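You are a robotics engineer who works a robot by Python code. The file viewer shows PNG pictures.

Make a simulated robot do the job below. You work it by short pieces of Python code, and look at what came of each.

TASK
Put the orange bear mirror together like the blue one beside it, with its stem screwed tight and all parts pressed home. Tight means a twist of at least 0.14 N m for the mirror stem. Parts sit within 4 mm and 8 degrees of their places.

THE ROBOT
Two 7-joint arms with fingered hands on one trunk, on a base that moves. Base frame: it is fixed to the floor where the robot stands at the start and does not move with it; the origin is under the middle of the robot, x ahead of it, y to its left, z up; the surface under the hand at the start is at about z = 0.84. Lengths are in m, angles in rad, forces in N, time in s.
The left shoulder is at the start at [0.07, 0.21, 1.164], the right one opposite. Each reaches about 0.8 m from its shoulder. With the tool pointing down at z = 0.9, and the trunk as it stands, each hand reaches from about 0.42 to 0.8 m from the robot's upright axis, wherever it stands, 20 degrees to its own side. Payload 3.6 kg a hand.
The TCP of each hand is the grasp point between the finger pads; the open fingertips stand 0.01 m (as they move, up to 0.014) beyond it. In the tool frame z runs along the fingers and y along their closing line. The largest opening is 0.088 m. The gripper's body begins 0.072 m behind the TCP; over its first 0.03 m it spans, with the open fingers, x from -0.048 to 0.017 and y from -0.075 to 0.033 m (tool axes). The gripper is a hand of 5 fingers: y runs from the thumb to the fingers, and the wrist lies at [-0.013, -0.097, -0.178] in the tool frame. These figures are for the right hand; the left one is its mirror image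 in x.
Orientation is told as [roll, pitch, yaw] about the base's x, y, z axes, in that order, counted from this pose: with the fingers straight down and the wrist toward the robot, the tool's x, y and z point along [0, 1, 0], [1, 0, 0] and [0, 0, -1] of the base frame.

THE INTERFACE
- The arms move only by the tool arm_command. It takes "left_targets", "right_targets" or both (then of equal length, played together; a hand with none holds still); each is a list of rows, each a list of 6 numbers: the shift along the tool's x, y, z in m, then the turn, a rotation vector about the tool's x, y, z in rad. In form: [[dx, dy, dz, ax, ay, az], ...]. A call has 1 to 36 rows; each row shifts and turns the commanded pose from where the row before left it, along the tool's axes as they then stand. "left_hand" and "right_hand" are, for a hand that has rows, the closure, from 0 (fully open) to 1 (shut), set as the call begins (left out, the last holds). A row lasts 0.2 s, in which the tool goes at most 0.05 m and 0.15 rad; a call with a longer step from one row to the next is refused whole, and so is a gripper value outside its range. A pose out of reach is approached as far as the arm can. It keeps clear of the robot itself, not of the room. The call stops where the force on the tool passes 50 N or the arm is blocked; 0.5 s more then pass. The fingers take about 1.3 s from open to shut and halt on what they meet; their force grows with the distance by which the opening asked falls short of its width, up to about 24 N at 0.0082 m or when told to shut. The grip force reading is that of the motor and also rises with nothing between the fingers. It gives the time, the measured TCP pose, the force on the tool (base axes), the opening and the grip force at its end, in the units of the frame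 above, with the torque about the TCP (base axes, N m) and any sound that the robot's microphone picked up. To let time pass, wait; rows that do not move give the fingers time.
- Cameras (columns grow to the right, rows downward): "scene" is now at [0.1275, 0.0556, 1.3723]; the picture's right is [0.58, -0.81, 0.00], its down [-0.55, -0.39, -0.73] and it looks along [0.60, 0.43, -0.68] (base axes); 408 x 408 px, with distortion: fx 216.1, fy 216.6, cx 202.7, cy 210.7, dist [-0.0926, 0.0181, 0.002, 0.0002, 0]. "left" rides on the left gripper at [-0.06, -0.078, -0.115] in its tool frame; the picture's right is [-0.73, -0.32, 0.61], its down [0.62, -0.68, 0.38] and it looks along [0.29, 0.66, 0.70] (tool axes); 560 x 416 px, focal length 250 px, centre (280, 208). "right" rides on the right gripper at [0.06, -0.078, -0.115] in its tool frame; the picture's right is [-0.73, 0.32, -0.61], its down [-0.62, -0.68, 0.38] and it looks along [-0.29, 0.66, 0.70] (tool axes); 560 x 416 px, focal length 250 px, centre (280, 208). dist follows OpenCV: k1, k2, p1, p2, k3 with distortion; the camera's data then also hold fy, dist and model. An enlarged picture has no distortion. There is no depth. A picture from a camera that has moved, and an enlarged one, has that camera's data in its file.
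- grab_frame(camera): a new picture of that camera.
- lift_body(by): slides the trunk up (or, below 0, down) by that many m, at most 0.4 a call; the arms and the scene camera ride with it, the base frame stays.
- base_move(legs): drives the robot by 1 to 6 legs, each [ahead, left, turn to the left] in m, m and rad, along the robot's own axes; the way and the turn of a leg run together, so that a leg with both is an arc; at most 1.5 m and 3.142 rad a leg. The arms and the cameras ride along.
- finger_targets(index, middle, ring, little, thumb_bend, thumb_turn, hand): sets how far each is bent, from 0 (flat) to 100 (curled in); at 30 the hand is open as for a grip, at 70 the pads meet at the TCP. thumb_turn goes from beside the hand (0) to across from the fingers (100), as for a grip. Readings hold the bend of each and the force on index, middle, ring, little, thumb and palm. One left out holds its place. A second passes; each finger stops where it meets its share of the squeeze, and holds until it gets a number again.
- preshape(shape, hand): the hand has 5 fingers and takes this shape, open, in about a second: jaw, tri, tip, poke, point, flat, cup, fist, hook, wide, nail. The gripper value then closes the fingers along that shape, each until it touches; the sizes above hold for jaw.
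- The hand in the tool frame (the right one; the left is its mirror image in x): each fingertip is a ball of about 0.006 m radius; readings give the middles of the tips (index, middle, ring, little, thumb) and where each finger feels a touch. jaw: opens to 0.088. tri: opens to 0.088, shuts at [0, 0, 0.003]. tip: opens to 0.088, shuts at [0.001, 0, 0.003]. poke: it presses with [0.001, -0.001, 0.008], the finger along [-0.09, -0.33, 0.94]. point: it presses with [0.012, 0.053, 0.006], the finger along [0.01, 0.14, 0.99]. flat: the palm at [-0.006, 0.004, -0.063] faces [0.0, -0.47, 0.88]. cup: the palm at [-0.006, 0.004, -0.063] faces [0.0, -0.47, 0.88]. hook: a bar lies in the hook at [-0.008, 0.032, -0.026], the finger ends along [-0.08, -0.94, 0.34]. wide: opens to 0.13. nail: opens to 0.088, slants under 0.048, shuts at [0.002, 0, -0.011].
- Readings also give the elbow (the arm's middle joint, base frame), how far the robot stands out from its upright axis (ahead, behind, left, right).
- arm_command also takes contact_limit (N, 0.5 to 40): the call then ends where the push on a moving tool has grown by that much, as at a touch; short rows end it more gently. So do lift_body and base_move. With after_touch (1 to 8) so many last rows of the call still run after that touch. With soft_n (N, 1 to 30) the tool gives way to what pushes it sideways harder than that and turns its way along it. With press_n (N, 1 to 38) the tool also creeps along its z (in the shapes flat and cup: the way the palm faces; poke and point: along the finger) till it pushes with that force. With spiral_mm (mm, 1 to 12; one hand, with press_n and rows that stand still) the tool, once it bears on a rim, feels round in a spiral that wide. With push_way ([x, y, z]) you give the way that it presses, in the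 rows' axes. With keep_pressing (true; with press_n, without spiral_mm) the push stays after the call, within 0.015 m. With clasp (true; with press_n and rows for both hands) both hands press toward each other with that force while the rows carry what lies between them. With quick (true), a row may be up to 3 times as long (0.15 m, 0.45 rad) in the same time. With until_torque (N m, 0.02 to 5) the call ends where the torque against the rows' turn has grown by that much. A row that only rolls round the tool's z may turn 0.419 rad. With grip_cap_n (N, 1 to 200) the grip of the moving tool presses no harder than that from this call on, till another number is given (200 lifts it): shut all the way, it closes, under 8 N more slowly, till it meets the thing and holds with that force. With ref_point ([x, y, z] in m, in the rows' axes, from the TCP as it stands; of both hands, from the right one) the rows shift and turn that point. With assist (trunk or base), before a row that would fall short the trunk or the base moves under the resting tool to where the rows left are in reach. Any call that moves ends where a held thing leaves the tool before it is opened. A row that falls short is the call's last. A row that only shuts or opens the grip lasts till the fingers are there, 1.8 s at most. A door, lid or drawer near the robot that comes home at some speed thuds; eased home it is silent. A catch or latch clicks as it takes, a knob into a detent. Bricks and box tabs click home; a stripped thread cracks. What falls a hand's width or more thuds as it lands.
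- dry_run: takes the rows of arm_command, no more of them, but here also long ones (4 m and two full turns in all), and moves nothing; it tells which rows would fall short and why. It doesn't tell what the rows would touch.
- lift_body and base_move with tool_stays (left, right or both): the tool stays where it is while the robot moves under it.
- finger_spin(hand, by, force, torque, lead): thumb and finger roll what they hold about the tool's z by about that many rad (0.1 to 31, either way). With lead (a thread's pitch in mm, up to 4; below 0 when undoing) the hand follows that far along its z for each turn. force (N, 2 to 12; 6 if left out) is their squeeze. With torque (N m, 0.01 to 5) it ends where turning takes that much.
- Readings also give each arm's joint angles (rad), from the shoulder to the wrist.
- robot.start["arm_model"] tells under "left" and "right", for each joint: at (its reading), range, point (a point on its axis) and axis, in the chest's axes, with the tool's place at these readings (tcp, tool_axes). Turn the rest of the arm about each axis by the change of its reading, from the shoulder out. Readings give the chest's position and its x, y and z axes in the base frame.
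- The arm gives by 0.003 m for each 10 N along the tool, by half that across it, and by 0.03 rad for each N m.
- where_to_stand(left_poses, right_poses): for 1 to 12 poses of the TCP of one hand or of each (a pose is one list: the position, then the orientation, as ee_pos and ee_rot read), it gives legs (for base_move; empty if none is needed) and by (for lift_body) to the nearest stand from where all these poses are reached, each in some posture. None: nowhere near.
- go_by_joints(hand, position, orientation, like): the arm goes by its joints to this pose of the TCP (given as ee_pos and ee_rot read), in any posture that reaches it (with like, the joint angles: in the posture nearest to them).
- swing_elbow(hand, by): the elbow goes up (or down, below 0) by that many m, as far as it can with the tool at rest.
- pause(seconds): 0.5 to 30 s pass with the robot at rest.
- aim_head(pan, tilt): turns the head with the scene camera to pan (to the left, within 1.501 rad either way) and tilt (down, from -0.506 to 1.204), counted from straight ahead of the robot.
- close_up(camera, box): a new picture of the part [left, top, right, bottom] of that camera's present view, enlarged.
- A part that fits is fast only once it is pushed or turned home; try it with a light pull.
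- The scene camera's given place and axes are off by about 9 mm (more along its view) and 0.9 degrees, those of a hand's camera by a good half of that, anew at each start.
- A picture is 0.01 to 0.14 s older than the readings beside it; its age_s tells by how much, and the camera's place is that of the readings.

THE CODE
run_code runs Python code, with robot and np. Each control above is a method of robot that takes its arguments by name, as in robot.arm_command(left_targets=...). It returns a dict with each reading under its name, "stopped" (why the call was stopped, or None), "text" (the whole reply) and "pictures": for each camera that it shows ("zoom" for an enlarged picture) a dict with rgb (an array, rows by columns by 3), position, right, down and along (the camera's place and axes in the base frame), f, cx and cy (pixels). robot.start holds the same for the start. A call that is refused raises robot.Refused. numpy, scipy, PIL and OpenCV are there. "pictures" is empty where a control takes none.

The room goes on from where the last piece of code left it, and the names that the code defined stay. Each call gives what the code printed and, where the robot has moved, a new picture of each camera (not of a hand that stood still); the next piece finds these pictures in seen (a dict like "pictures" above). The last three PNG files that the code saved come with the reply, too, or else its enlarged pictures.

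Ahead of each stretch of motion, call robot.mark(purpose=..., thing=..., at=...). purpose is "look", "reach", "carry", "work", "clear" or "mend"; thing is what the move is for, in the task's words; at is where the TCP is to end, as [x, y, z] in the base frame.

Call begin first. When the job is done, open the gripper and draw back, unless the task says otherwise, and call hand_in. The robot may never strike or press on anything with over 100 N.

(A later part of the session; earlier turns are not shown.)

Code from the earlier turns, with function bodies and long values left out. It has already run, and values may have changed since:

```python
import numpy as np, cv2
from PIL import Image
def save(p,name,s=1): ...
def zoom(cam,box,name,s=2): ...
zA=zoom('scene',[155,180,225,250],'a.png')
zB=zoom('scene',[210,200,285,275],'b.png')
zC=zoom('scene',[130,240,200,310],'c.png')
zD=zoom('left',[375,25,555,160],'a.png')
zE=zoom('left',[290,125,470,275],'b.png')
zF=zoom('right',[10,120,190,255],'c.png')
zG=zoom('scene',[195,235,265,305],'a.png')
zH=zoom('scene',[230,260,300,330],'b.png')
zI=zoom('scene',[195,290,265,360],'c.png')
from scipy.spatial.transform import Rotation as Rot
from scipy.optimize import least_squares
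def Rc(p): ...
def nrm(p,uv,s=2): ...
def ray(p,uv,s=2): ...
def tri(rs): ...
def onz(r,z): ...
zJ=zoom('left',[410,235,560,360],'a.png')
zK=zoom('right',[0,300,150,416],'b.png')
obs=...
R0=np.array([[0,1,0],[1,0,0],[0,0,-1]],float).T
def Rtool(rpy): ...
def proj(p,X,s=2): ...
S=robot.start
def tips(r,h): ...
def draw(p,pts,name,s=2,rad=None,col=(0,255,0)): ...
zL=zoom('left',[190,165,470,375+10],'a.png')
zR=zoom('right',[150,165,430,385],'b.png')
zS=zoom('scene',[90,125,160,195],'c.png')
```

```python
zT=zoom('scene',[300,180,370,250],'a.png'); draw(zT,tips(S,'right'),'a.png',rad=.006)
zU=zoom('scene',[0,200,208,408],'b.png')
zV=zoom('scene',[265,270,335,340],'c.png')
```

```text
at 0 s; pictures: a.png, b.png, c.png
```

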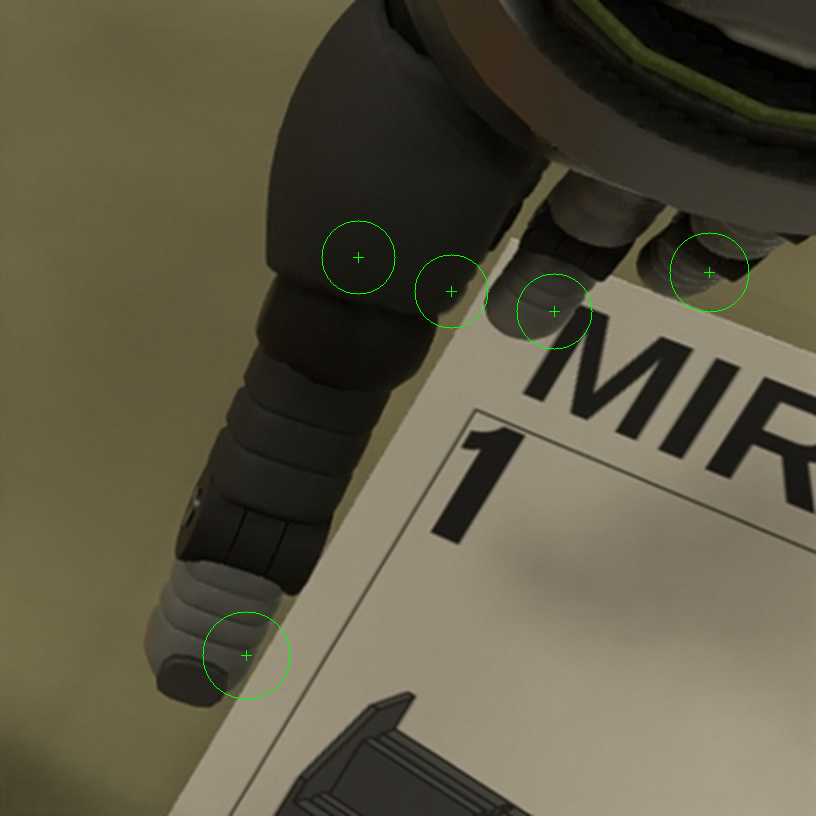

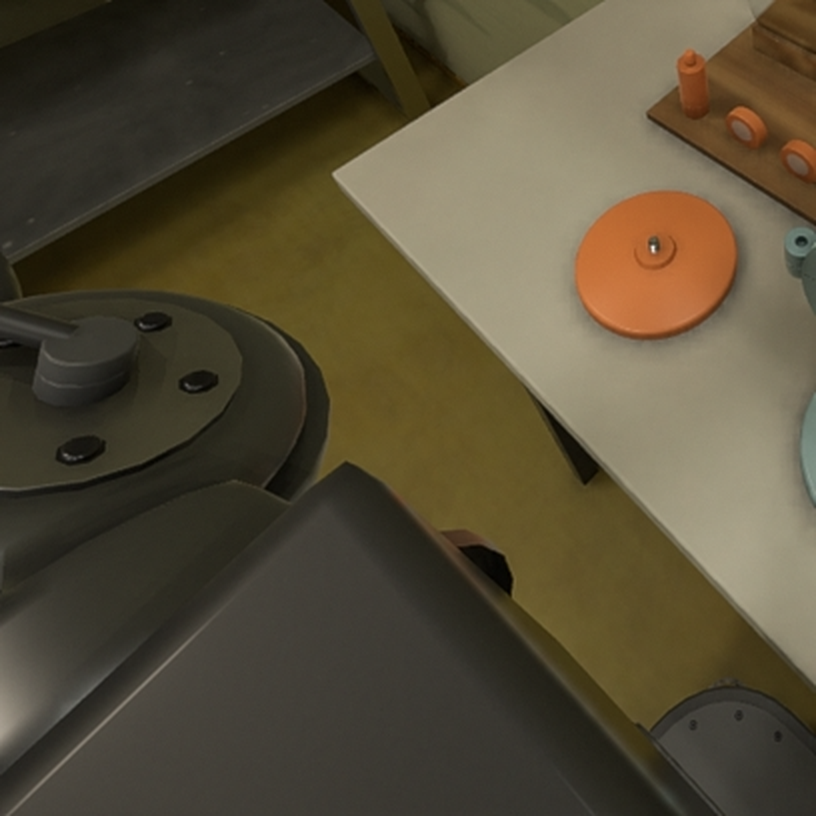

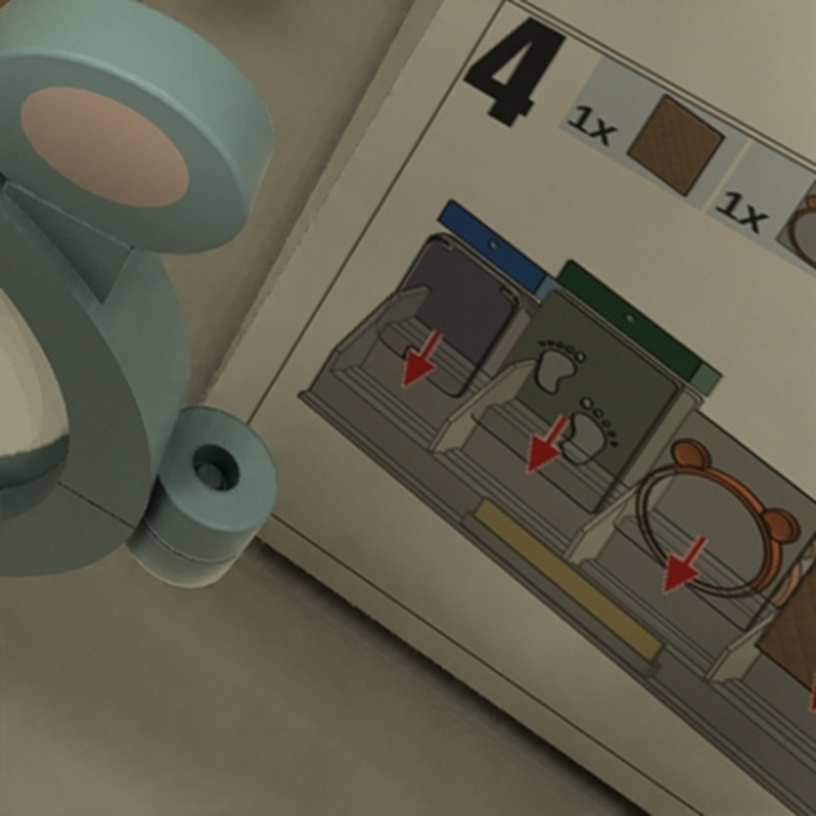

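```python
for z in (zA,zB,zC,zG,zH,zI,zS,zT,zU,zV): z['cam']='scene'
for z in (zD,zE,zJ,zL): z['cam']='left'
for z in (zF,zK,zR): z['cam']='right'
CAL={'scene':np.zeros(6),'left':np.zeros(6),'right':np.zeros(6)}
def cpose(p,cal=None):
    c=(cal or CAL)[p['cam']]; R=Rc(p)
    return np.array(p['position'])+R@c[:3], R@Rot.from_rotvec(c[3:]).as_matrix()
def cor(p):
    o,R=cpose(p); q=dict(p); q['position']=o; q['right'],q['down'],q['along']=R.T; return q
def cray(p,uv,s=2): return ray(cor(p),uv,s)
obs['stud']=[(zC,(383,301)),(zJ,(566,364))]
obs['tabcorner']=[(zA,(183,50)),(zL,(287,241))]
obs['tabFL']=[(zU,(333,174))]
obs['boardBL']=[(zR,(31,637)),(zK,(1076,248))]
obs['board_in']=[(zR,(291,441)),(zV,(507,-1))]
obs['board_one']=[(zR,(540,250)),(zT,(459,543))]
obs['board_frameBL']=[(zR,(62,647))]
obs['rackpt']=[(zR,(119,614)),(zV,(299,395))]
obs['bluept']=[(zR,(232,534)),(zV,(451,200))]
for k in ('tabFL','board_frameBL','boardBL','board_one'): obs.pop(k)
tl=tips(S,'left'); tr=tips(S,'right')
fixed=[(zL,(329,121),tl[0]),(zL,(277,171),tl[1]),(zL,(213,206),tl[2]),(zL,(555,715),tl[4]),
(zR,(563,145),tr[0]),(zR,(611,190),tr[1]),(zR,(667,225),tr[2]),(zR,(363,680),tr[4]),
(zS,(232,700),tl[4]),(zS,(678,470),tl[0]),(zS,(575,415),tl[3]),(zT,(205,645),tr[4]),(zT,(530,298),tr[2]),(zT,(677,255),tr[3])]
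samez=[['trayFL','trayBR','holdBL','holdBR'],['pinL','pinR'],['holeL','holeR'],['tabL','tabR'],['ear1','ear2']]
def BA(obs,fixed,samez,extra=None,verbose=True,sfix=0.002):
    names=list(obs); cams=['scene','left','right']
    X0=np.array([tri([cray(p,uv) for p,uv in obs[n]])[0] for n in names])
    def unpack(x): return {c:x[6*i:6*i+6] for i,c in enumerate(cams)}, dict(zip(names,x[18:].reshape(-1,3)))
    cache={}
    def res(x,rep=False):
        cal,P=unpack(x); r=[]; cp={}
        def G(p):
            if id(p) not in cp: cp[id(p)]=cpose(p,cal)
            return cp[id(p)]
        for c in cams:
            k=1 if c=='scene' else .55
            r+=list(cal[c][:3]/(k*np.array([.006,.006,.009])))+list(cal[c][3:]/(k*.011))
        for n in names:
            for p,uv in obs[n]:
                o,R=G(p); c=R.T@(P[n]-o); e=(c[:2]/c[2]-nrm(p,uv))
                sg=np.hypot(2.0/(2*p['f']),0.0003/c[2]); r+=list(e/sg)
                if rep and np.linalg.norm(e/sg)>2: print('  res',n,p['cam'],e*c[2]*1000)
        for p,uv,X in fixed:
            o,R=G(p); c=R.T@(X-o); e=(c[:2]/c[2]-nrm(p,uv))*c[2]; r+=list(e/sfix)
            if rep: print('  fix',p['cam'],e*1000)
        for g in samez:
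            g=[n for n in g if n in P]
            if len(g)<2: continue
            m=np.mean([P[n][2] for n in g]); r+=[(P[n][2]-m)/.0004 for n in g]
        if extra: r+=list(extra(P))
        return np.array(r)
    x0=np.concatenate([CAL[c] for c in cams]+[X0.ravel()])
    s=least_squares(res,x0,loss='soft_l1',f_scale=2,x_scale=0.001)
    cal,P=unpack(s.x)
    if verbose:
        res(s.x,True); C=np.sqrt(np.diag(np.linalg.pinv(s.jac.T@s.jac)))
        for i,c in enumerate(cams): print(c,cal[c],C[6*i:6*i+6])
        for i,n in enumerate(names): print(n,P[n],C[18+3*i:21+3*i])
    return cal,P
cal,P=BA(obs,fixed,samez); CAL.update(cal)
```

```text
fix left [0.1594 0.2277]
  fix left [ 0.911  -0.6238]
  fix left [1.2308 0.2506]
  fix left [-0.6938 -1.568 ]
  fix right [0.022  0.6009]
  fix right [-0.2661 -0.3802]
  fix right [-0.5595 -0.0992]
  fix right [ 1.6833 -1.6942]
  fix scene [0.7411 0.3678]
  fix scene [-0.3184  0.6449]
  fix scene [-11.8129 -15.682 ]
  fix scene [0.4001 0.0574]
  fix scene [-0.8761  0.2591]
  fix scene [0.4948 0.7793]
scene [ 0.005   0.0008  0.0062 -0.0075  0.0079 -0.0073] [0.0024 0.0021 0.0013 0.0047 0.0046 0.0029]
left [-0.0034 -0.0003  0.0067  0.0025 -0.0029  0.0026] [0.0011 0.0012 0.002  0.0044 0.0042 0.0028]
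right [ 0.0019 -0.0025 -0.0086  0.0069 -0.0036 -0.0032] [0.0012 0.0012 0.002  0.0047 0.0047 0.0032]
stem_tip [0.4582 0.3897 0.9252] [0.0025 0.0019 0.0038]
trayFL [0.4298 0.4239 0.8523] [0.0024 0.0024 0.0046]
holdBL [0.5539 0.3984 0.8522] [0.0035 0.0022 0.0046]
holdBR [0.5517 0.299  0.8522] [0.0033 0.0015 0.0046]
ear1 [0.4511 0.3307 0.8716] [0.0023 0.0015 0.0038]
ear2 [0.4496 0.2709 0.8716] [0.0023 0.0012 0.0038]
pinL [0.4953 0.2509 0.9489] [0.0024 0.001  0.0031]
pinR [0.4914 0.1004 0.949 ] [0.0024 0.0009 0.0032]
holeL [0.5705 0.2546 0.8635] [0.0033 0.0012 0.0043]
holeR [0.5671 0.1032 0.8635] [0.0033 0.0012 0.0043]
tabL [0.569  0.2216 0.9245] [0.003  0.001  0.0036]
tabR [0.5668 0.1364 0.9245] [0.003  0.001  0.0036]
trayBR [0.5893 0.0844 0.8521] [0.0036 0.0014 0.0046]
stud [0.3266 0.3153 0.8762] [0.0016 0.0014 0.0035]
tabcorner [0.6459 0.5736 0.8397] [0.009  0.0077 0.0099]
board_in [0.4742 0.0014 0.9648] [0.0025 0.0014 0.0035]
rackpt [0.4222 0.0001 0.878 ] [0.0024 0.0016 0.0045]
bluept [ 0.4507 -0.007   0.9277] [0.0025 0.0015 0.0039]
at 0 s; pictures: none, as the robot has not moved
```

```python
fixed.pop(10)
cal,P=BA(obs,fixed,samez,extra=lambda P:[(P['tabcorner'][2]-.84)/.005],verbose=False); CAL.update(cal)
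for k,v in P.items(): print(k,v)
def onplane(r,p0,n): o,d=r; n=np.array(n,float); return o+d*((np.array(p0)-o)@n)/(d@n)
# blue holes
r1=cray(zG,(107,366)); r2=cray(zH,(618,598))
for z in np.arange(.99,1.06,.01):
    a,b=onz(r1,z),onz(r2,z); print(round(z,3),a,b,np.linalg.norm(a-b),(a+b)/2)
print('blue collar',onz(cray(zI,(412,372)),.862))
print('table front',onz(cray(zU,(333,174)),.84),onz(cray(zU,(815,675)),.84), 'leg',onz(cray(zU,(585,484)),0), 'bench',onz(cray(zU,(430,110)),0))
# orange base outline
for uv in [(130,410),(655,350),(420,142),(350,623)]: print('base',onz(cray(zC,uv),.848))
for uv in [(183,340),(1094,500),(550,47),(730,793)]: print('base',onz(cray(zJ,uv),.848))
# stem
sx=P['stem_tip']
for nm,uv in [('top L',(160,425)),('top R',(255,425)),('topface c',(207,421)),('bot c',(222,575)),('pin L',(183,400)),('pin R',(223,400))]:
    r=cray(zA,uv); n=r[1].copy(); n[2]=0; X=onplane(r,sx,n); print(nm,X,np.linalg.norm((X-sx)[:2]))
```

```text
stem_tip [0.4593 0.3896 0.9235]
trayFL [0.4306 0.4236 0.8509]
holdBL [0.5547 0.3981 0.8508]
holdBR [0.5526 0.2987 0.8508]
ear1 [0.4521 0.3304 0.87  ]
ear2 [0.4506 0.2707 0.87  ]
pinL [0.4962 0.2506 0.9476]
pinR [0.4923 0.1    0.9477]
holeL [0.5714 0.2542 0.8622]
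holeR [0.5679 0.1026 0.8622]
tabL [0.5699 0.2213 0.9231]
tabR [0.5677 0.136  0.9232]
trayBR [0.5902 0.0838 0.8507]
stud [0.3274 0.3151 0.8746]
tabcorner [0.6459 0.5725 0.839 ]
board_in [0.4748 0.001  0.964 ]
rackpt [ 0.4228 -0.0004  0.8772]
bluept [ 0.4512 -0.0075  0.927 ]
0.99 [0.3308 0.1847 0.99  ] [0.3371 0.0191 0.99  ] 0.16572223399404723 [0.3339 0.1019 0.99  ]
1.0 [0.3255 0.1813 1.    ] [0.3317 0.02   1.    ] 0.16132203196476244 [0.3286 0.1006 1.    ]
1.01 [0.3203 0.1778 1.01  ] [0.3263 0.021  1.01  ] 0.15692182993547768 [0.3233 0.0994 1.01  ]
1.02 [0.3151 0.1743 1.02  ] [0.321  0.0219 1.02  ] 0.15252162790619292 [0.3181 0.0981 1.02  ]
1.03 [0.3099 0.1708 1.03  ] [0.3156 0.0228 1.03  ] 0.1481214258769081 [0.3128 0.0968 1.03  ]
1.04 [0.3047 0.1673 1.04  ] [0.3102 0.0237 1.04  ] 0.1437212238476233 [0.3075 0.0955 1.04  ]
1.05 [0.2995 0.1638 1.05  ] [0.3048 0.0246 1.05  ] 0.13932102181833853 [0.3022 0.0942 1.05  ]
1.06 [0.2943 0.1604 1.06  ] [0.2995 0.0255 1.06  ] 0.13492081978905376 [0.2969 0.093  1.06  ]
blue collar [0.3144 0.0971 0.862 ]
table front [0.2282 0.5996 0.84  ] [0.1949 0.0771 0.84  ] leg [0.2716 0.5555 0.    ] bench [0.6186 1.4615 0.    ]
base [0.2819 0.3569 0.848 ]
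base [0.3662 0.2673 0.848 ]
base [0.3778 0.3538 0.848 ]
base [0.2746 0.2792 0.848 ]
base [0.366  0.3632 0.848 ]
base [0.2833 0.2718 0.848 ]
base [0.3763 0.2768 0.848 ]
base [0.2707 0.3397 0.848 ]
top L [0.4505 0.3977 0.9117] 0.011918647176257697
top R [0.4678 0.3809 0.9076] 0.012223559490157973
topface c [0.4593 0.3895 0.9108] 8.856471452322789e-05
bot c [0.4587 0.3901 0.8515] 0.0008072281650965607
pin L [0.4554 0.3932 0.9193] 0.0053131012314560164
pin R [0.4627 0.3863 0.9176] 0.004754400991299613
at 0 s; pictures: none, as the robot has not moved
```

```python
print('back edge',onz(cray(zD,(0,705)),.84),onz(cray(zD,(545,272)),.84),onz(cray(zD,(915,0)),.84),onz(cray(zF,(500,0)),.84),onz(cray(zF,(1119,525)),.84))
ey=(P['pinL']-P['pinR']); ey[2]=0; ey/=np.linalg.norm(ey); ex=np.array([ey[1],-ey[0],0]); print('yaw',np.arctan2(ex[1],ex[0]))
cl=(P['pinL']+P['pinR'])/2; cu=(P['holeL']+P['holeR'])/2; print(cl,cu)
def loc(X,c): return np.array([(X-c)@ex,(X-c)@ey,X[2]])
def t2(*a): return tri([cray(p,uv) for p,uv in a])
for nm,a in {'lowL inner front':[(zD,(318,648)),(zF,(219,248))],'lowL a':[(zD,(277,621)),(zF,(313,196))],'lowR inner front':[(zD,(922,208)),(zF,(791,656))],'lowR inner back':[(zD,(833,183)),(zF,(852,597))]}.items():
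    X,e=t2(*a); print(nm,loc(X,cl),np.array(e))
X,e=t2((zD,(335,662)),(zF,(219,248))); print(loc(X,cl),e)
X,e=t2((zD,(597,413)),(zF,(908,550))); print('up foot R inner front',loc(X,cu),e)
X,e=t2((zD,(641,377)),(zF,(949,584))); print('up foot R outer front',loc(X,cu),e)
X,e=t2((zD,(467,293)),(zF,(900,385))); print('padR front inner',loc(X,cu),e)
X,e=t2((zD,(538,229)),(zF,(951,429))); print('padR front outer?',loc(X,cu),e)
# ears: face outline
for nm,uv in [('top',(375,568)),('faceL',(323,620)),('faceR',(434,680)),('bottom corner',(418,708))]:
    print(nm,loc(onplane(cray(zA,uv),P['ear1'],ex),P['ear1']))
for pos in ([.459,.39,.90],[.327,.315,.92],[.494,.175,.88],[.568,.136,.95],[.327,.315,1.12]):
    print(pos,robot.where_to_stand(left_poses=[pos+[0,0,-.026]])['text'])
```

```text
back edge [0.6234 0.2618 0.84  ] [0.6155 0.0877 0.84  ] [ 0.6055 -0.0039  0.84  ] [0.6265 0.294  0.84  ] [0.6129 0.0837 0.84  ]
yaw -0.026018977696825527
[0.4942 0.1753 0.9476] [0.5697 0.1784 0.8622]
lowL inner front [-0.0075  0.0578  0.9409] [0.0019 0.0019]
lowL a [0.0092 0.0577 0.9382] [0.0004 0.0004]
lowR inner front [-0.0083 -0.0581  0.9388] [0. 0.]
lowR inner back [ 0.0092 -0.0581  0.9379] [0.0001 0.0001]
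[-0.0086  0.0577  0.9385] [np.float64(0.000206426451937275), np.float64(0.00020642645193734866)]
up foot R inner front [-0.0083 -0.0574  0.8513] [np.float64(0.0008242648926877207), np.float64(0.000824264892687753)]
up foot R outer front [-0.007  -0.0706  0.8489] [np.float64(2.6975835326005237e-05), np.float64(2.6975835326121196e-05)]
padR front inner [-0.0058 -0.0346  0.9127] [np.float64(0.00010571987013522129), np.float64(0.00010571987013512818)]
padR front outer? [-0.0088 -0.05    0.9171] [np.float64(0.00040698768527616306), np.float64(0.0004069876852763093)]
top [ 0.     -0.0015  0.9005]
faceL [0.     0.0179 0.867 ]
faceR [-0.     -0.0195  0.8702]
bottom corner [ 0.     -0.0137  0.8546]
[0.459, 0.39, 0.9] legs: []
by: 0.0
[0.327, 0.315, 0.92] legs: []
by: 0.1
[0.494, 0.175, 0.88] legs: []
by: 0.0
[0.568, 0.136, 0.95] legs: []
by: 0.0
[0.327, 0.315, 1.12] legs: []
by: 0.0
at 0 s; pictures: scene
```

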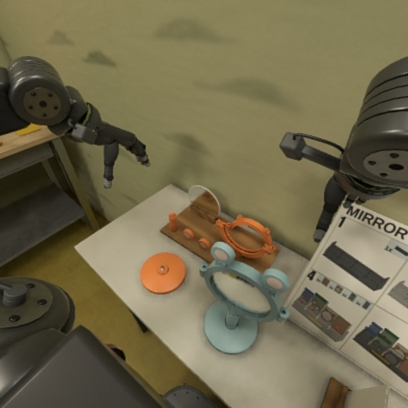

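```python
AM=S['arm_model']
def FK(q,h='left'):
    m=AM[h]; T=np.eye(4); pts=[]
    for i in range(7):
        a=np.array(m['axis'][i]);a=a/np.linalg.norm(a); p=np.array(m['point'][i]); pts.append(T[:3,:3]@p+T[:3,3])
        R=Rot.from_rotvec(a*(q[i]-m['at'][i])).as_matrix(); A=np.eye(4); A[:3,:3]=R; A[:3,3]=p-R@p; T=T@A
    return T[:3,:3]@np.array(m['tcp'])+T[:3,3], T[:3,:3]@np.array(m['tool_axes']).T, np.array(pts)
def IK(pos,R,chest,q0,h='left',wm=0.02):
    rg=np.array(AM[h]['range'])
    def f(q):
        p,Rr,_=FK(q,h); mid=rg.mean(1); hw=(rg[:,1]-rg[:,0])/2
        return np.concatenate([(p+chest-pos)*100,Rot.from_matrix(Rr@R.T).as_rotvec()*20,wm*((q-mid)/hw)**4*5])
    s=least_squares(f,np.clip(q0,rg[:,0]+1e-3,rg[:,1]-1e-3),bounds=(rg[:,0],rg[:,1]))
    q=s.x; return q,np.linalg.norm(s.fun[:6]),np.min(np.minimum(q-rg[:,0],rg[:,1]-q)),FK(q,h)[2]+chest
poses={'stem':[.459,.39,.90],'stud':[.327,.315,.91],'ear1':[.457,.33,.875],'tabR':[.568,.136,.945],'low':[.494,.175,.88],'lowput':[.327,.315,.95],'glass':[.56,.348,.96],'glassput':[.327,.315,1.06],'glasshigh':[.327,.315,1.13],'up':[.57,.178,.915]}
q0=np.array(S['left_joint angles'])
for ch in ([0,0,1.164],[0,0,1.264],[0,0,1.33],[-.08,0,1.164],[-.08,0,1.264]):
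    print('chest',ch)
    for k,p in poses.items():
        q,e,m,pts=IK(np.array(p),Rtool([0,0,-.026]),np.array(ch),q0)
        print('  ',k,np.round(q,2),'err %.3f marg %.2f'%(e,m),'elbow',np.round(pts[3],2))
```

```text
chest [0, 0, 1.164]
   stem [ 0.65  1.54 -0.93  2.03  1.03 -0.78  0.68] err 0.000 marg 0.48 elbow [0.1  0.51 1.15]
   stud [-0.33  2.34 -0.51  2.51 -0.13 -0.47  2.32] err 1.836 marg 0.00 elbow [0.16 0.44 1.35]
   ear1 [ 0.91  1.43 -1.25  2.13  0.79 -0.88  0.93] err 0.000 marg 0.39 elbow [0.13 0.51 1.13]
   tabR [ 1.73  0.71 -1.92  1.84  0.98 -1.06  1.32] err 0.000 marg 0.35 elbow [0.32 0.39 1.2 ]
   low [ 1.52  0.94 -1.88  2.11  0.69 -1.11  1.43] err 0.000 marg 0.30 elbow [0.27 0.44 1.15]
   lowput [-0.18  2.48 -0.54  2.51 -0.1  -0.28  2.39] err 2.545 marg 0.00 elbow [0.13 0.41 1.39]
   glass [ 1.5   1.23 -1.57  1.76  1.17 -0.96  0.64] err 0.000 marg 0.45 elbow [0.2  0.49 1.16]
   glassput [ 0.51  2.31 -0.49  2.51  1.73 -0.63  0.67] err 1.755 marg 0.00 elbow [-0.01  0.45  1.35]
   glasshigh [ 0.79  2.15 -0.35  2.49  1.84 -1.01  0.67] err 0.001 marg 0.03 elbow [-0.03  0.47  1.3 ]
   up [ 1.58  0.83 -1.81  1.83  0.9  -1.03  1.22] err 0.000 marg 0.38 elbow [0.3  0.42 1.16]
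chest [0, 0, 1.264]
   stem [ 0.44  1.39 -0.94  1.88  0.76 -0.63  0.78] err 0.000 marg 0.63 elbow [0.12 0.51 1.2 ]
   stud [ 0.16  1.63 -1.    2.41  0.12 -0.77  1.5 ] err 0.001 marg 0.10 elbow [0.08 0.52 1.26]
   ear1 [ 0.54  1.27 -1.11  1.94  0.53 -0.74  1.01] err 0.000 marg 0.57 elbow [0.14 0.49 1.17]
   tabR [ 1.39  0.69 -1.78  1.74  0.71 -1.03  1.34] err 0.000 marg 0.38 elbow [0.32 0.38 1.21]
   low [ 1.08  0.88 -1.66  1.93  0.43 -1.05  1.39] err 0.000 marg 0.37 elbow [0.26 0.43 1.16]
   lowput [ 0.24  1.74 -0.99  2.5   0.25 -0.77  1.47] err 0.001 marg 0.01 elbow [0.08 0.52 1.29]
   glass [ 1.09  1.16 -1.35  1.68  0.96 -0.82  0.68] err 0.000 marg 0.59 elbow [0.2  0.48 1.2 ]
   glassput [-0.14  2.51 -0.55  2.51 -0.09 -0.23  2.41] err 2.634 marg 0.00 elbow [0.13 0.4  1.5 ]
   glasshigh [ 0.36  2.35 -0.52  2.51  1.61 -0.47  0.74] err 2.341 marg 0.00 elbow [0.02 0.44 1.47]
   up [ 1.22  0.78 -1.64  1.69  0.65 -0.97  1.21] err 0.000 marg 0.44 elbow [0.29 0.4  1.18]
chest [0, 0, 1.33]
   stem [ 0.31  1.24 -0.89  1.72  0.64 -0.55  0.78] err 0.000 marg 0.80 elbow [0.12 0.49 1.22]
   stud [ 0.03  1.44 -0.98  2.23 -0.04 -0.75  1.51] err 0.000 marg 0.29 elbow [0.09 0.51 1.27]
   ear1 [ 0.36  1.12 -0.99  1.76  0.41 -0.66  0.98] err 0.000 marg 0.75 elbow [0.14 0.47 1.19]
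   tabR [ 1.14  0.65 -1.64  1.61  0.56 -0.99  1.29] err 0.000 marg 0.43 elbow [0.31 0.37 1.22]
   low [ 0.78  0.8  -1.45  1.75  0.28 -0.97  1.3 ] err 0.000 marg 0.44 elbow [0.24 0.41 1.17]
   lowput [ 0.11  1.55 -1.    2.34  0.05 -0.77  1.51] err 0.001 marg 0.17 elbow [0.09 0.52 1.3 ]
   glass [ 0.86  1.07 -1.21  1.56  0.85 -0.74  0.67] err 0.000 marg 0.68 elbow [0.2  0.47 1.23]
   glassput [-0.39  2.27 -0.48  2.51 -0.11 -0.55  2.25] err 1.389 marg 0.00 elbow [0.16 0.45 1.49]
   glasshigh [-0.13  2.52 -0.55  2.51 -0.09 -0.22  2.41] err 2.660 marg 0.00 elbow [0.12 0.4  1.57]
   up [ 0.97  0.71 -1.47  1.54  0.51 -0.91  1.15] err 0.000 marg 0.51 elbow [0.28 0.39 1.19]
chest [-0.08, 0, 1.164]
   stem [ 1.13  1.31 -1.32  1.73  1.11 -0.84  0.54] err 0.000 marg 0.58 elbow [0.09 0.5  1.13]
   stud [ 0.07  1.58 -0.39  2.36  0.8  -0.94  1.03] err 0.001 marg 0.15 elbow [0.02 0.52 1.16]
   ear1 [ 1.14  1.22 -1.4   1.83  0.92 -0.87  0.79] err 0.000 marg 0.54 elbow [0.11 0.49 1.11]
   tabR [ 1.62  0.57 -1.79  1.44  1.08 -1.    1.05] err 0.000 marg 0.42 elbow [0.26 0.35 1.17]
   low [ 1.46  0.8  -1.76  1.77  0.81 -1.01  1.22] err 0.000 marg 0.40 elbow [0.22 0.41 1.13]
   lowput [-0.11  1.86 -0.18  2.39  0.91 -0.79  1.16] err 0.001 marg 0.12 elbow [0.03 0.5  1.24]
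   glass [ 1.51  0.98 -1.57  1.37  1.28 -0.92  0.46] err 0.000 marg 0.49 elbow [0.18 0.45 1.15]
   glassput [ 0.2   2.   -0.12  2.36  1.45 -0.87  0.89] err 0.001 marg 0.15 elbow [-0.01  0.49  1.29]
   glasshigh [ 0.26  2.08  0.02  2.27  1.73 -0.96  0.73] err 0.000 marg 0.25 elbow [-0.02  0.48  1.32]
   up [ 1.5   0.66 -1.7   1.42  1.02 -0.96  0.96] err 0.000 marg 0.45 elbow [0.25 0.37 1.14]
chest [-0.08, 0, 1.264]
   stem [ 0.77  1.18 -1.12  1.58  0.94 -0.69  0.55] err 0.000 marg 0.73 elbow [0.1  0.48 1.17]
   stud [ 0.48  1.43 -1.09  2.2   0.45 -0.82  1.16] err 0.000 marg 0.31 elbow [0.03 0.51 1.21]
   ear1 [ 0.78  1.08 -1.2   1.65  0.72 -0.74  0.8 ] err 0.000 marg 0.67 elbow [0.11 0.47 1.15]
   tabR [ 1.32  0.53 -1.63  1.33  0.84 -0.94  1.04] err 0.000 marg 0.48 elbow [0.26 0.34 1.19]
   low [ 1.09  0.73 -1.55  1.6   0.58 -0.94  1.18] err 0.000 marg 0.48 elbow [0.21 0.39 1.15]
   lowput [ 0.59  1.49 -1.09  2.28  0.58 -0.86  1.12] err 0.000 marg 0.24 elbow [0.03 0.51 1.23]
   glass [ 1.18  0.91 -1.36  1.27  1.11 -0.8   0.45] err 0.000 marg 0.61 elbow [0.18 0.43 1.19]
   glassput [-0.07  1.88 -0.19  2.4   0.96 -0.79  1.14] err 0.001 marg 0.12 elbow [0.02 0.5  1.35]
   glasshigh [ 0.15  1.97 -0.17  2.39  1.31 -0.84  0.96] err 0.001 marg 0.13 elbow [-0.    0.49  1.38]
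   up [ 1.19  0.59 -1.5   1.28  0.8  -0.88  0.92] err 0.000 marg 0.53 elbow [0.24 0.36 1.17]
at 0 s; pictures: none, as the robot has not moved
```

```python
for ch in ([-.13,0,1.164],[-.13,0,1.244],[-.16,0,1.244],[-.13,.08,1.244]):
    print('chest',ch)
    for k,p in poses.items():
        q,e,m,pts=IK(np.array(p),Rtool([0,0,-.026]),np.array(ch),q0)
        print('  ',k,np.round(q,2),'err %.3f marg %.2f'%(e,m),'elbow',np.round(pts[3],2),'wrist',np.round(pts[5],2))
```

```text
chest [-0.13, 0, 1.164]
   stem [ 1.23  1.15 -1.38  1.51  1.18 -0.84  0.44] err 0.000 marg 0.58 elbow [0.08 0.48 1.12] wrist [0.36 0.41 1.08]
   stud [ 1.14  1.43 -1.38  2.19  0.87 -0.97  0.94] err 0.000 marg 0.32 elbow [0.   0.51 1.14] wrist [0.23 0.33 1.09]
   ear1 [ 1.2   1.08 -1.43  1.6   1.   -0.85  0.68] err 0.000 marg 0.56 elbow [0.1  0.47 1.11] wrist [0.36 0.35 1.05]
   tabR [ 1.56  0.43 -1.69  1.12  1.15 -0.96  0.83] err 0.000 marg 0.45 elbow [0.23 0.31 1.16] wrist [0.47 0.15 1.12]
   low [ 1.42  0.7  -1.68  1.53  0.89 -0.96  1.06] err 0.000 marg 0.45 elbow [0.19 0.38 1.12] wrist [0.4  0.19 1.06]
   lowput [ 1.35  1.46 -1.47  2.22  0.99 -1.04  0.89] err 0.000 marg 0.29 elbow [0.   0.51 1.15] wrist [0.23 0.33 1.13]
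   glass [ 1.5   0.79 -1.53  1.04  1.37 -0.91  0.28] err 0.000 marg 0.51 elbow [0.17 0.41 1.15] wrist [0.46 0.36 1.14]
   glassput [-0.16  2.01  0.2   2.19  1.45 -0.86  0.87] err 0.000 marg 0.32 elbow [-0.01  0.48  1.29] wrist [0.23 0.33 1.24]
   glasshigh [-0.06  2.08  0.27  2.1   1.71 -0.95  0.72] err 0.000 marg 0.41 elbow [-0.03  0.47  1.32] wrist [0.23 0.33 1.31]
   up [ 1.45  0.51 -1.61  1.1   1.1  -0.92  0.74] err 0.000 marg 0.49 elbow [0.22 0.33 1.13] wrist [0.47 0.19 1.09]
chest [-0.13, 0, 1.244]
   stem [ 0.95  1.06 -1.21  1.39  1.06 -0.73  0.42] err 0.000 marg 0.69 elbow [0.09 0.46 1.15] wrist [0.36 0.41 1.08]
   stud [ 0.79  1.34 -1.25  2.08  0.63 -0.85  1.03] err 0.000 marg 0.43 elbow [0.01 0.5  1.18] wrist [0.23 0.33 1.09]
   ear1 [ 0.93  0.98 -1.26  1.47  0.86 -0.75  0.66] err 0.000 marg 0.66 elbow [0.1  0.45 1.14] wrist [0.36 0.35 1.05]
   tabR [ 1.33  0.39 -1.55  1.02  0.96 -0.9   0.81] err 0.000 marg 0.51 elbow [0.22 0.3  1.18] wrist [0.47 0.15 1.12]
   low [ 1.15  0.64 -1.52  1.39  0.71 -0.9   1.02] err 0.000 marg 0.52 elbow [0.18 0.37 1.14] wrist [0.4  0.19 1.06]
   lowput [ 0.95  1.39 -1.32  2.14  0.74 -0.9   0.99] err 0.000 marg 0.37 elbow [0.01 0.51 1.2 ] wrist [0.23 0.33 1.13]
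   glass [ 1.27  0.74 -1.36  0.96  1.24 -0.82  0.25] err 0.000 marg 0.60 elbow [0.18 0.39 1.18] wrist [0.46 0.36 1.14]
   glassput [ 1.52  1.46 -1.54  2.23  1.08 -1.1   0.86] err 0.000 marg 0.29 elbow [0.   0.51 1.24] wrist [0.23 0.33 1.24]
   glasshigh [ 1.96  1.44 -1.76  2.2   1.28 -1.23  0.79] err 0.001 marg 0.19 elbow [0.   0.51 1.27] wrist [0.23 0.33 1.31]
   up [ 1.23  0.44 -1.44  0.97  0.93 -0.85  0.69] err 0.000 marg 0.57 elbow [0.21 0.31 1.15] wrist [0.47 0.19 1.09]
chest [-0.16, 0, 1.244]
   stem [ 1.01  0.96 -1.22  1.23  1.12 -0.73  0.31] err 0.000 marg 0.69 elbow [0.08 0.44 1.15] wrist [0.36 0.41 1.08]
   stud [ 0.89  1.27 -1.3   1.97  0.69 -0.85  0.97] err 0.000 marg 0.54 elbow [0.   0.49 1.18] wrist [0.23 0.33 1.09]
   ear1 [ 0.97  0.89 -1.25  1.31  0.92 -0.74  0.55] err 0.000 marg 0.67 elbow [0.09 0.43 1.13] wrist [0.36 0.35 1.05]
   tabR [ 1.31  0.25 -1.44  0.73  1.01 -0.86  0.61] err 0.000 marg 0.55 elbow [0.2  0.26 1.17] wrist [0.47 0.15 1.12]
   low [ 1.15  0.55 -1.46  1.22  0.77 -0.86  0.89] err 0.000 marg 0.55 elbow [0.16 0.35 1.13] wrist [0.4  0.19 1.06]
   lowput [ 1.05  1.32 -1.38  2.04  0.79 -0.9   0.94] err 0.000 marg 0.48 elbow [0.  0.5 1.2] wrist [0.23 0.33 1.13]
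   glass [ 1.29  0.57 -1.28  0.64  1.3  -0.82  0.03] err 0.000 marg 0.60 elbow [0.17 0.35 1.18] wrist [0.46 0.36 1.14]
   glassput [ 1.6   1.38 -1.63  2.12  1.1  -1.07  0.84] err 0.000 marg 0.34 elbow [-0.    0.5   1.25] wrist [0.23 0.33 1.24]
   glasshigh [ 1.98  1.36 -1.82  2.09  1.29 -1.18  0.77] err 0.000 marg 0.23 elbow [-0.    0.5   1.28] wrist [0.23 0.33 1.31]
   up [ 1.23  0.28 -1.33  0.65  0.99 -0.8   0.46] err 0.000 marg 0.61 elbow [0.2  0.27 1.15] wrist [0.47 0.19 1.09]
chest [-0.13, 0.08, 1.244]
   stem [ 1.04  0.99 -1.35  1.54  0.86 -0.81  0.74] err 0.000 marg 0.61 elbow [0.11 0.53 1.15] wrist [0.36 0.41 1.08]
   stud [ 1.09  1.16 -1.59  2.16  0.51 -1.03  1.29] err 0.000 marg 0.36 elbow [0.07 0.56 1.18] wrist [0.23 0.33 1.09]
   ear1 [ 1.04  0.87 -1.42  1.55  0.71 -0.85  0.94] err 0.000 marg 0.56 elbow [0.13 0.5  1.14] wrist [0.36 0.35 1.05]
   tabR [ 1.35  0.19 -1.59  0.9   0.94 -0.93  0.9 ] err 0.000 marg 0.48 elbow [0.24 0.32 1.18] wrist [0.47 0.15 1.12]
   low [ 1.22  0.45 -1.64  1.34  0.69 -0.96  1.18] err 0.000 marg 0.46 elbow [0.21 0.4  1.15] wrist [0.4  0.19 1.06]
   lowput [ 1.29  1.2  -1.68  2.22  0.62 -1.07  1.28] err 0.000 marg 0.29 elbow [0.07 0.56 1.2 ] wrist [0.23 0.33 1.13]
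   glass [ 1.31  0.67 -1.46  1.09  1.1  -0.85  0.54] err 0.000 marg 0.56 elbow [0.19 0.46 1.18] wrist [0.46 0.36 1.14]
   glassput [ 1.84  1.23 -1.9   2.31  0.99 -1.16  1.2 ] err 0.001 marg 0.20 elbow [0.06 0.57 1.27] wrist [0.23 0.33 1.24]
   glasshigh [-0.47  2.15  0.53  2.28  1.32 -0.91  1.23] err 0.000 marg 0.23 elbow [0.04 0.54 1.39] wrist [0.23 0.33 1.31]
   up [ 1.26  0.26 -1.5   0.89  0.88 -0.88  0.82] err 0.000 marg 0.53 elbow [0.23 0.34 1.15] wrist [0.47 0.19 1.09]
at 0 s; pictures: none, as the robot has not moved
```

```python
def show(r,h='left'):
    print('t',r['time'],'stop',r['stopped'],'| pos',np.array(r[h+'_ee_pos']),'rot',r[h+'_ee_rot'],'F',r[h+'_ft_force'],'M',r[h+'_moment'],'gap',r[h+'_finger_gap'],'grip',r[h+'_grip_force'],'elbow',r[h+'_elbow'])
robot.mark(purpose='reach',thing='mirror stem',at=[0.23,0.392,1.22])
r=robot.lift_body(by=0.10); show(r)
r=robot.base_move(legs=[[-0.12,0,0]]); print(r['text']); last=r
```

```text
t 1.7 stop None | pos [0.3485 0.3928 1.2209] rot [-0.002, 0.001, 0.0] F [0.4, -0.6, -0.3] M [0.02, 0.02, -0.04] gap 0.0877 grip 0.0 elbow [-0.0302, 0.483, 1.3662]
time: 3.8
left_ee_pos: [0.2281, 0.3924, 1.2211]
left_ee_rot: [-0.002, 0.003, -0.002]
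left_ft_force: [-0.1, -0.4, -0.6]
left_moment: [0.01, -0.01, 0.0]
left_finger_gap: 0.0877
left_grip_force: 0.1
left_shape: jaw
left_bend: [30.0, 30.0, 30.0, 30.0, 30.0, 97.0]
left_finger forces: [0.0, 0.0, 0.0, 0.1, 0.1, 0.1]
left_fingertips: [[-0.0046, 0.0492, 0.0021], [0.0087, 0.0495, 0.0028], [0.0228, 0.0496, -0.0003], [0.0358, 0.0483, -0.0151], [-0.0002, -0.0501, 0.0009]]
left_joint angles: [0.932, 2.107, -0.613, 2.3, 1.808, -1.038, 0.424]
left_elbow: [-0.1489, 0.4811, 1.3678]
right_ee_pos: [0.3161, 0.0288, 1.239]
right_ee_rot: [0.0, 0.002, -0.004]
right_ft_force: [-1.4, -0.1, -0.1]
right_moment: [0.02, -0.01, -0.01]
right_finger_gap: 0.0877
right_grip_force: 0.1
right_shape: jaw
right_bend: [30.0, 30.0, 30.0, 30.0, 30.0, 97.0]
right_finger forces: [0.1, 0.0, 0.1, 0.0, 0.0, 0.1]
right_fingertips: [[0.0053, 0.0487, 0.0019], [-0.0086, 0.0501, 0.003], [-0.0222, 0.0498, 0.0001], [-0.0359, 0.0477, -0.0163], [-0.0002, -0.05, 0.001]]
right_joint angles: [2.262, 0.302, -1.737, 1.957, 1.553, -1.412, 1.653]
right_elbow: [0.1829, -0.2763, 1.4548]
trunk travel left (down, up): [-0.799, 0.141]
robot x, y, heading: [-0.1229, 0.0021, -0.005]
stands out: [0.501, 0.267, 0.558, 0.329]
chest position: [-0.1185, 0.0028, 1.263]
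chest axes: [[1.0, -0.0024, -0.0022], [0.0024, 1.0, -0.0014], [0.0022, 0.0014, 1.0]]
head pan, tilt: [0.62, 0.745]
at 4 s; pictures: scene, right, left
```

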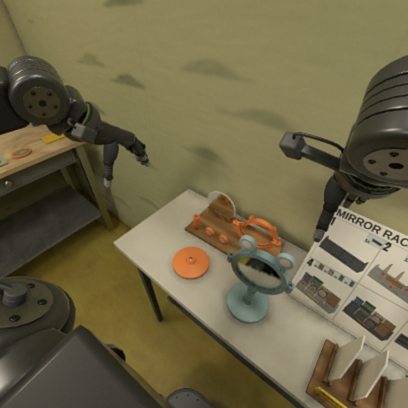

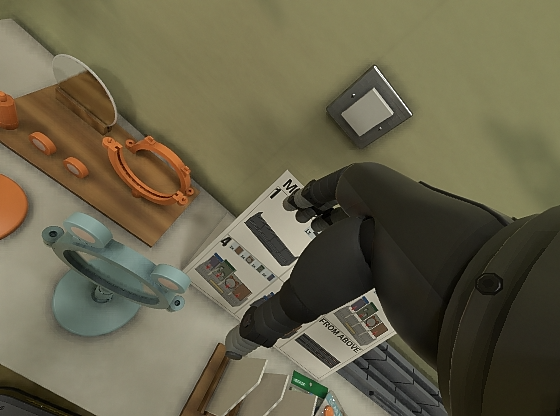

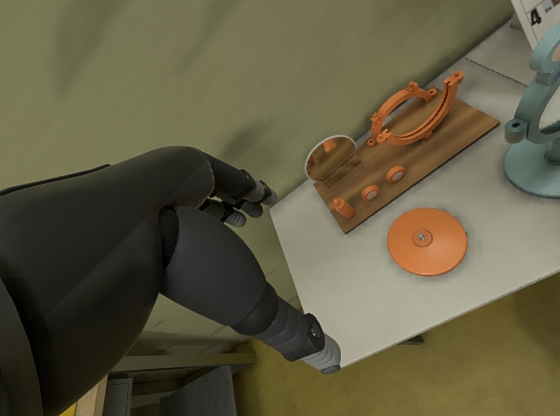

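```python
SHOT=[0]
def zoom(cam,box,name=None,s=2):
    r=robot.close_up(camera=cam,box=[int(b) for b in box]); z=r['pictures']['zoom']; z['cam']=cam; z['shot']=(cam,SHOT[0])
    if name: save(z,name,s)
    return z
for z in (zA,zB,zC,zG,zH,zI,zS,zT,zU,zV,zD,zE,zJ,zL,zF,zK,zR): z['shot']=(z['cam'],0)
SHOT[0]=1
z1a=zoom('left',[295,125,465,255],'a.png')
z1b=zoom('left',[360,60,510,172],'b.png')
z1c=zoom('right',[0,50,200,240],'c.png')
for z in (z1a,z1b,z1c):
    print(z['cam'],{k:np.round(proj(cor(z),v)).astype(int).tolist() for k,v in P.items() if np.all(proj(cor(z),v)>0) and np.all(proj(cor(z),v)<1120)})
```

```text
left {'stem_tip': [279, 482], 'trayFL': [336, 690], 'holdBL': [229, 409], 'holdBR': [444, 236], 'ear1': [510, 447], 'ear2': [674, 326], 'pinL': [559, 61], 'holeL': [505, 107], 'stud': [820, 706]}
left {'holdBR': [17, 756], 'ear1': [94, 1002], 'ear2': [283, 862], 'pinL': [150, 554], 'pinR': [720, 88], 'holeL': [88, 606], 'holeR': [536, 239], 'tabL': [112, 403], 'tabR': [383, 173], 'trayBR': [546, 190]}
right {'stem_tip': [4, 191], 'holdBL': [244, 211], 'holdBR': [452, 375], 'ear1': [171, 415], 'ear2': [319, 522], 'pinL': [480, 387], 'pinR': [807, 648], 'holeL': [572, 407], 'holeR': [832, 617], 'tabL': [662, 383], 'tabR': [818, 515], 'trayBR': [876, 622], 'board_in': [993, 809], 'rackpt': [852, 959], 'bluept': [944, 888]}
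at 4 s; pictures: a.png, b.png, c.png
```

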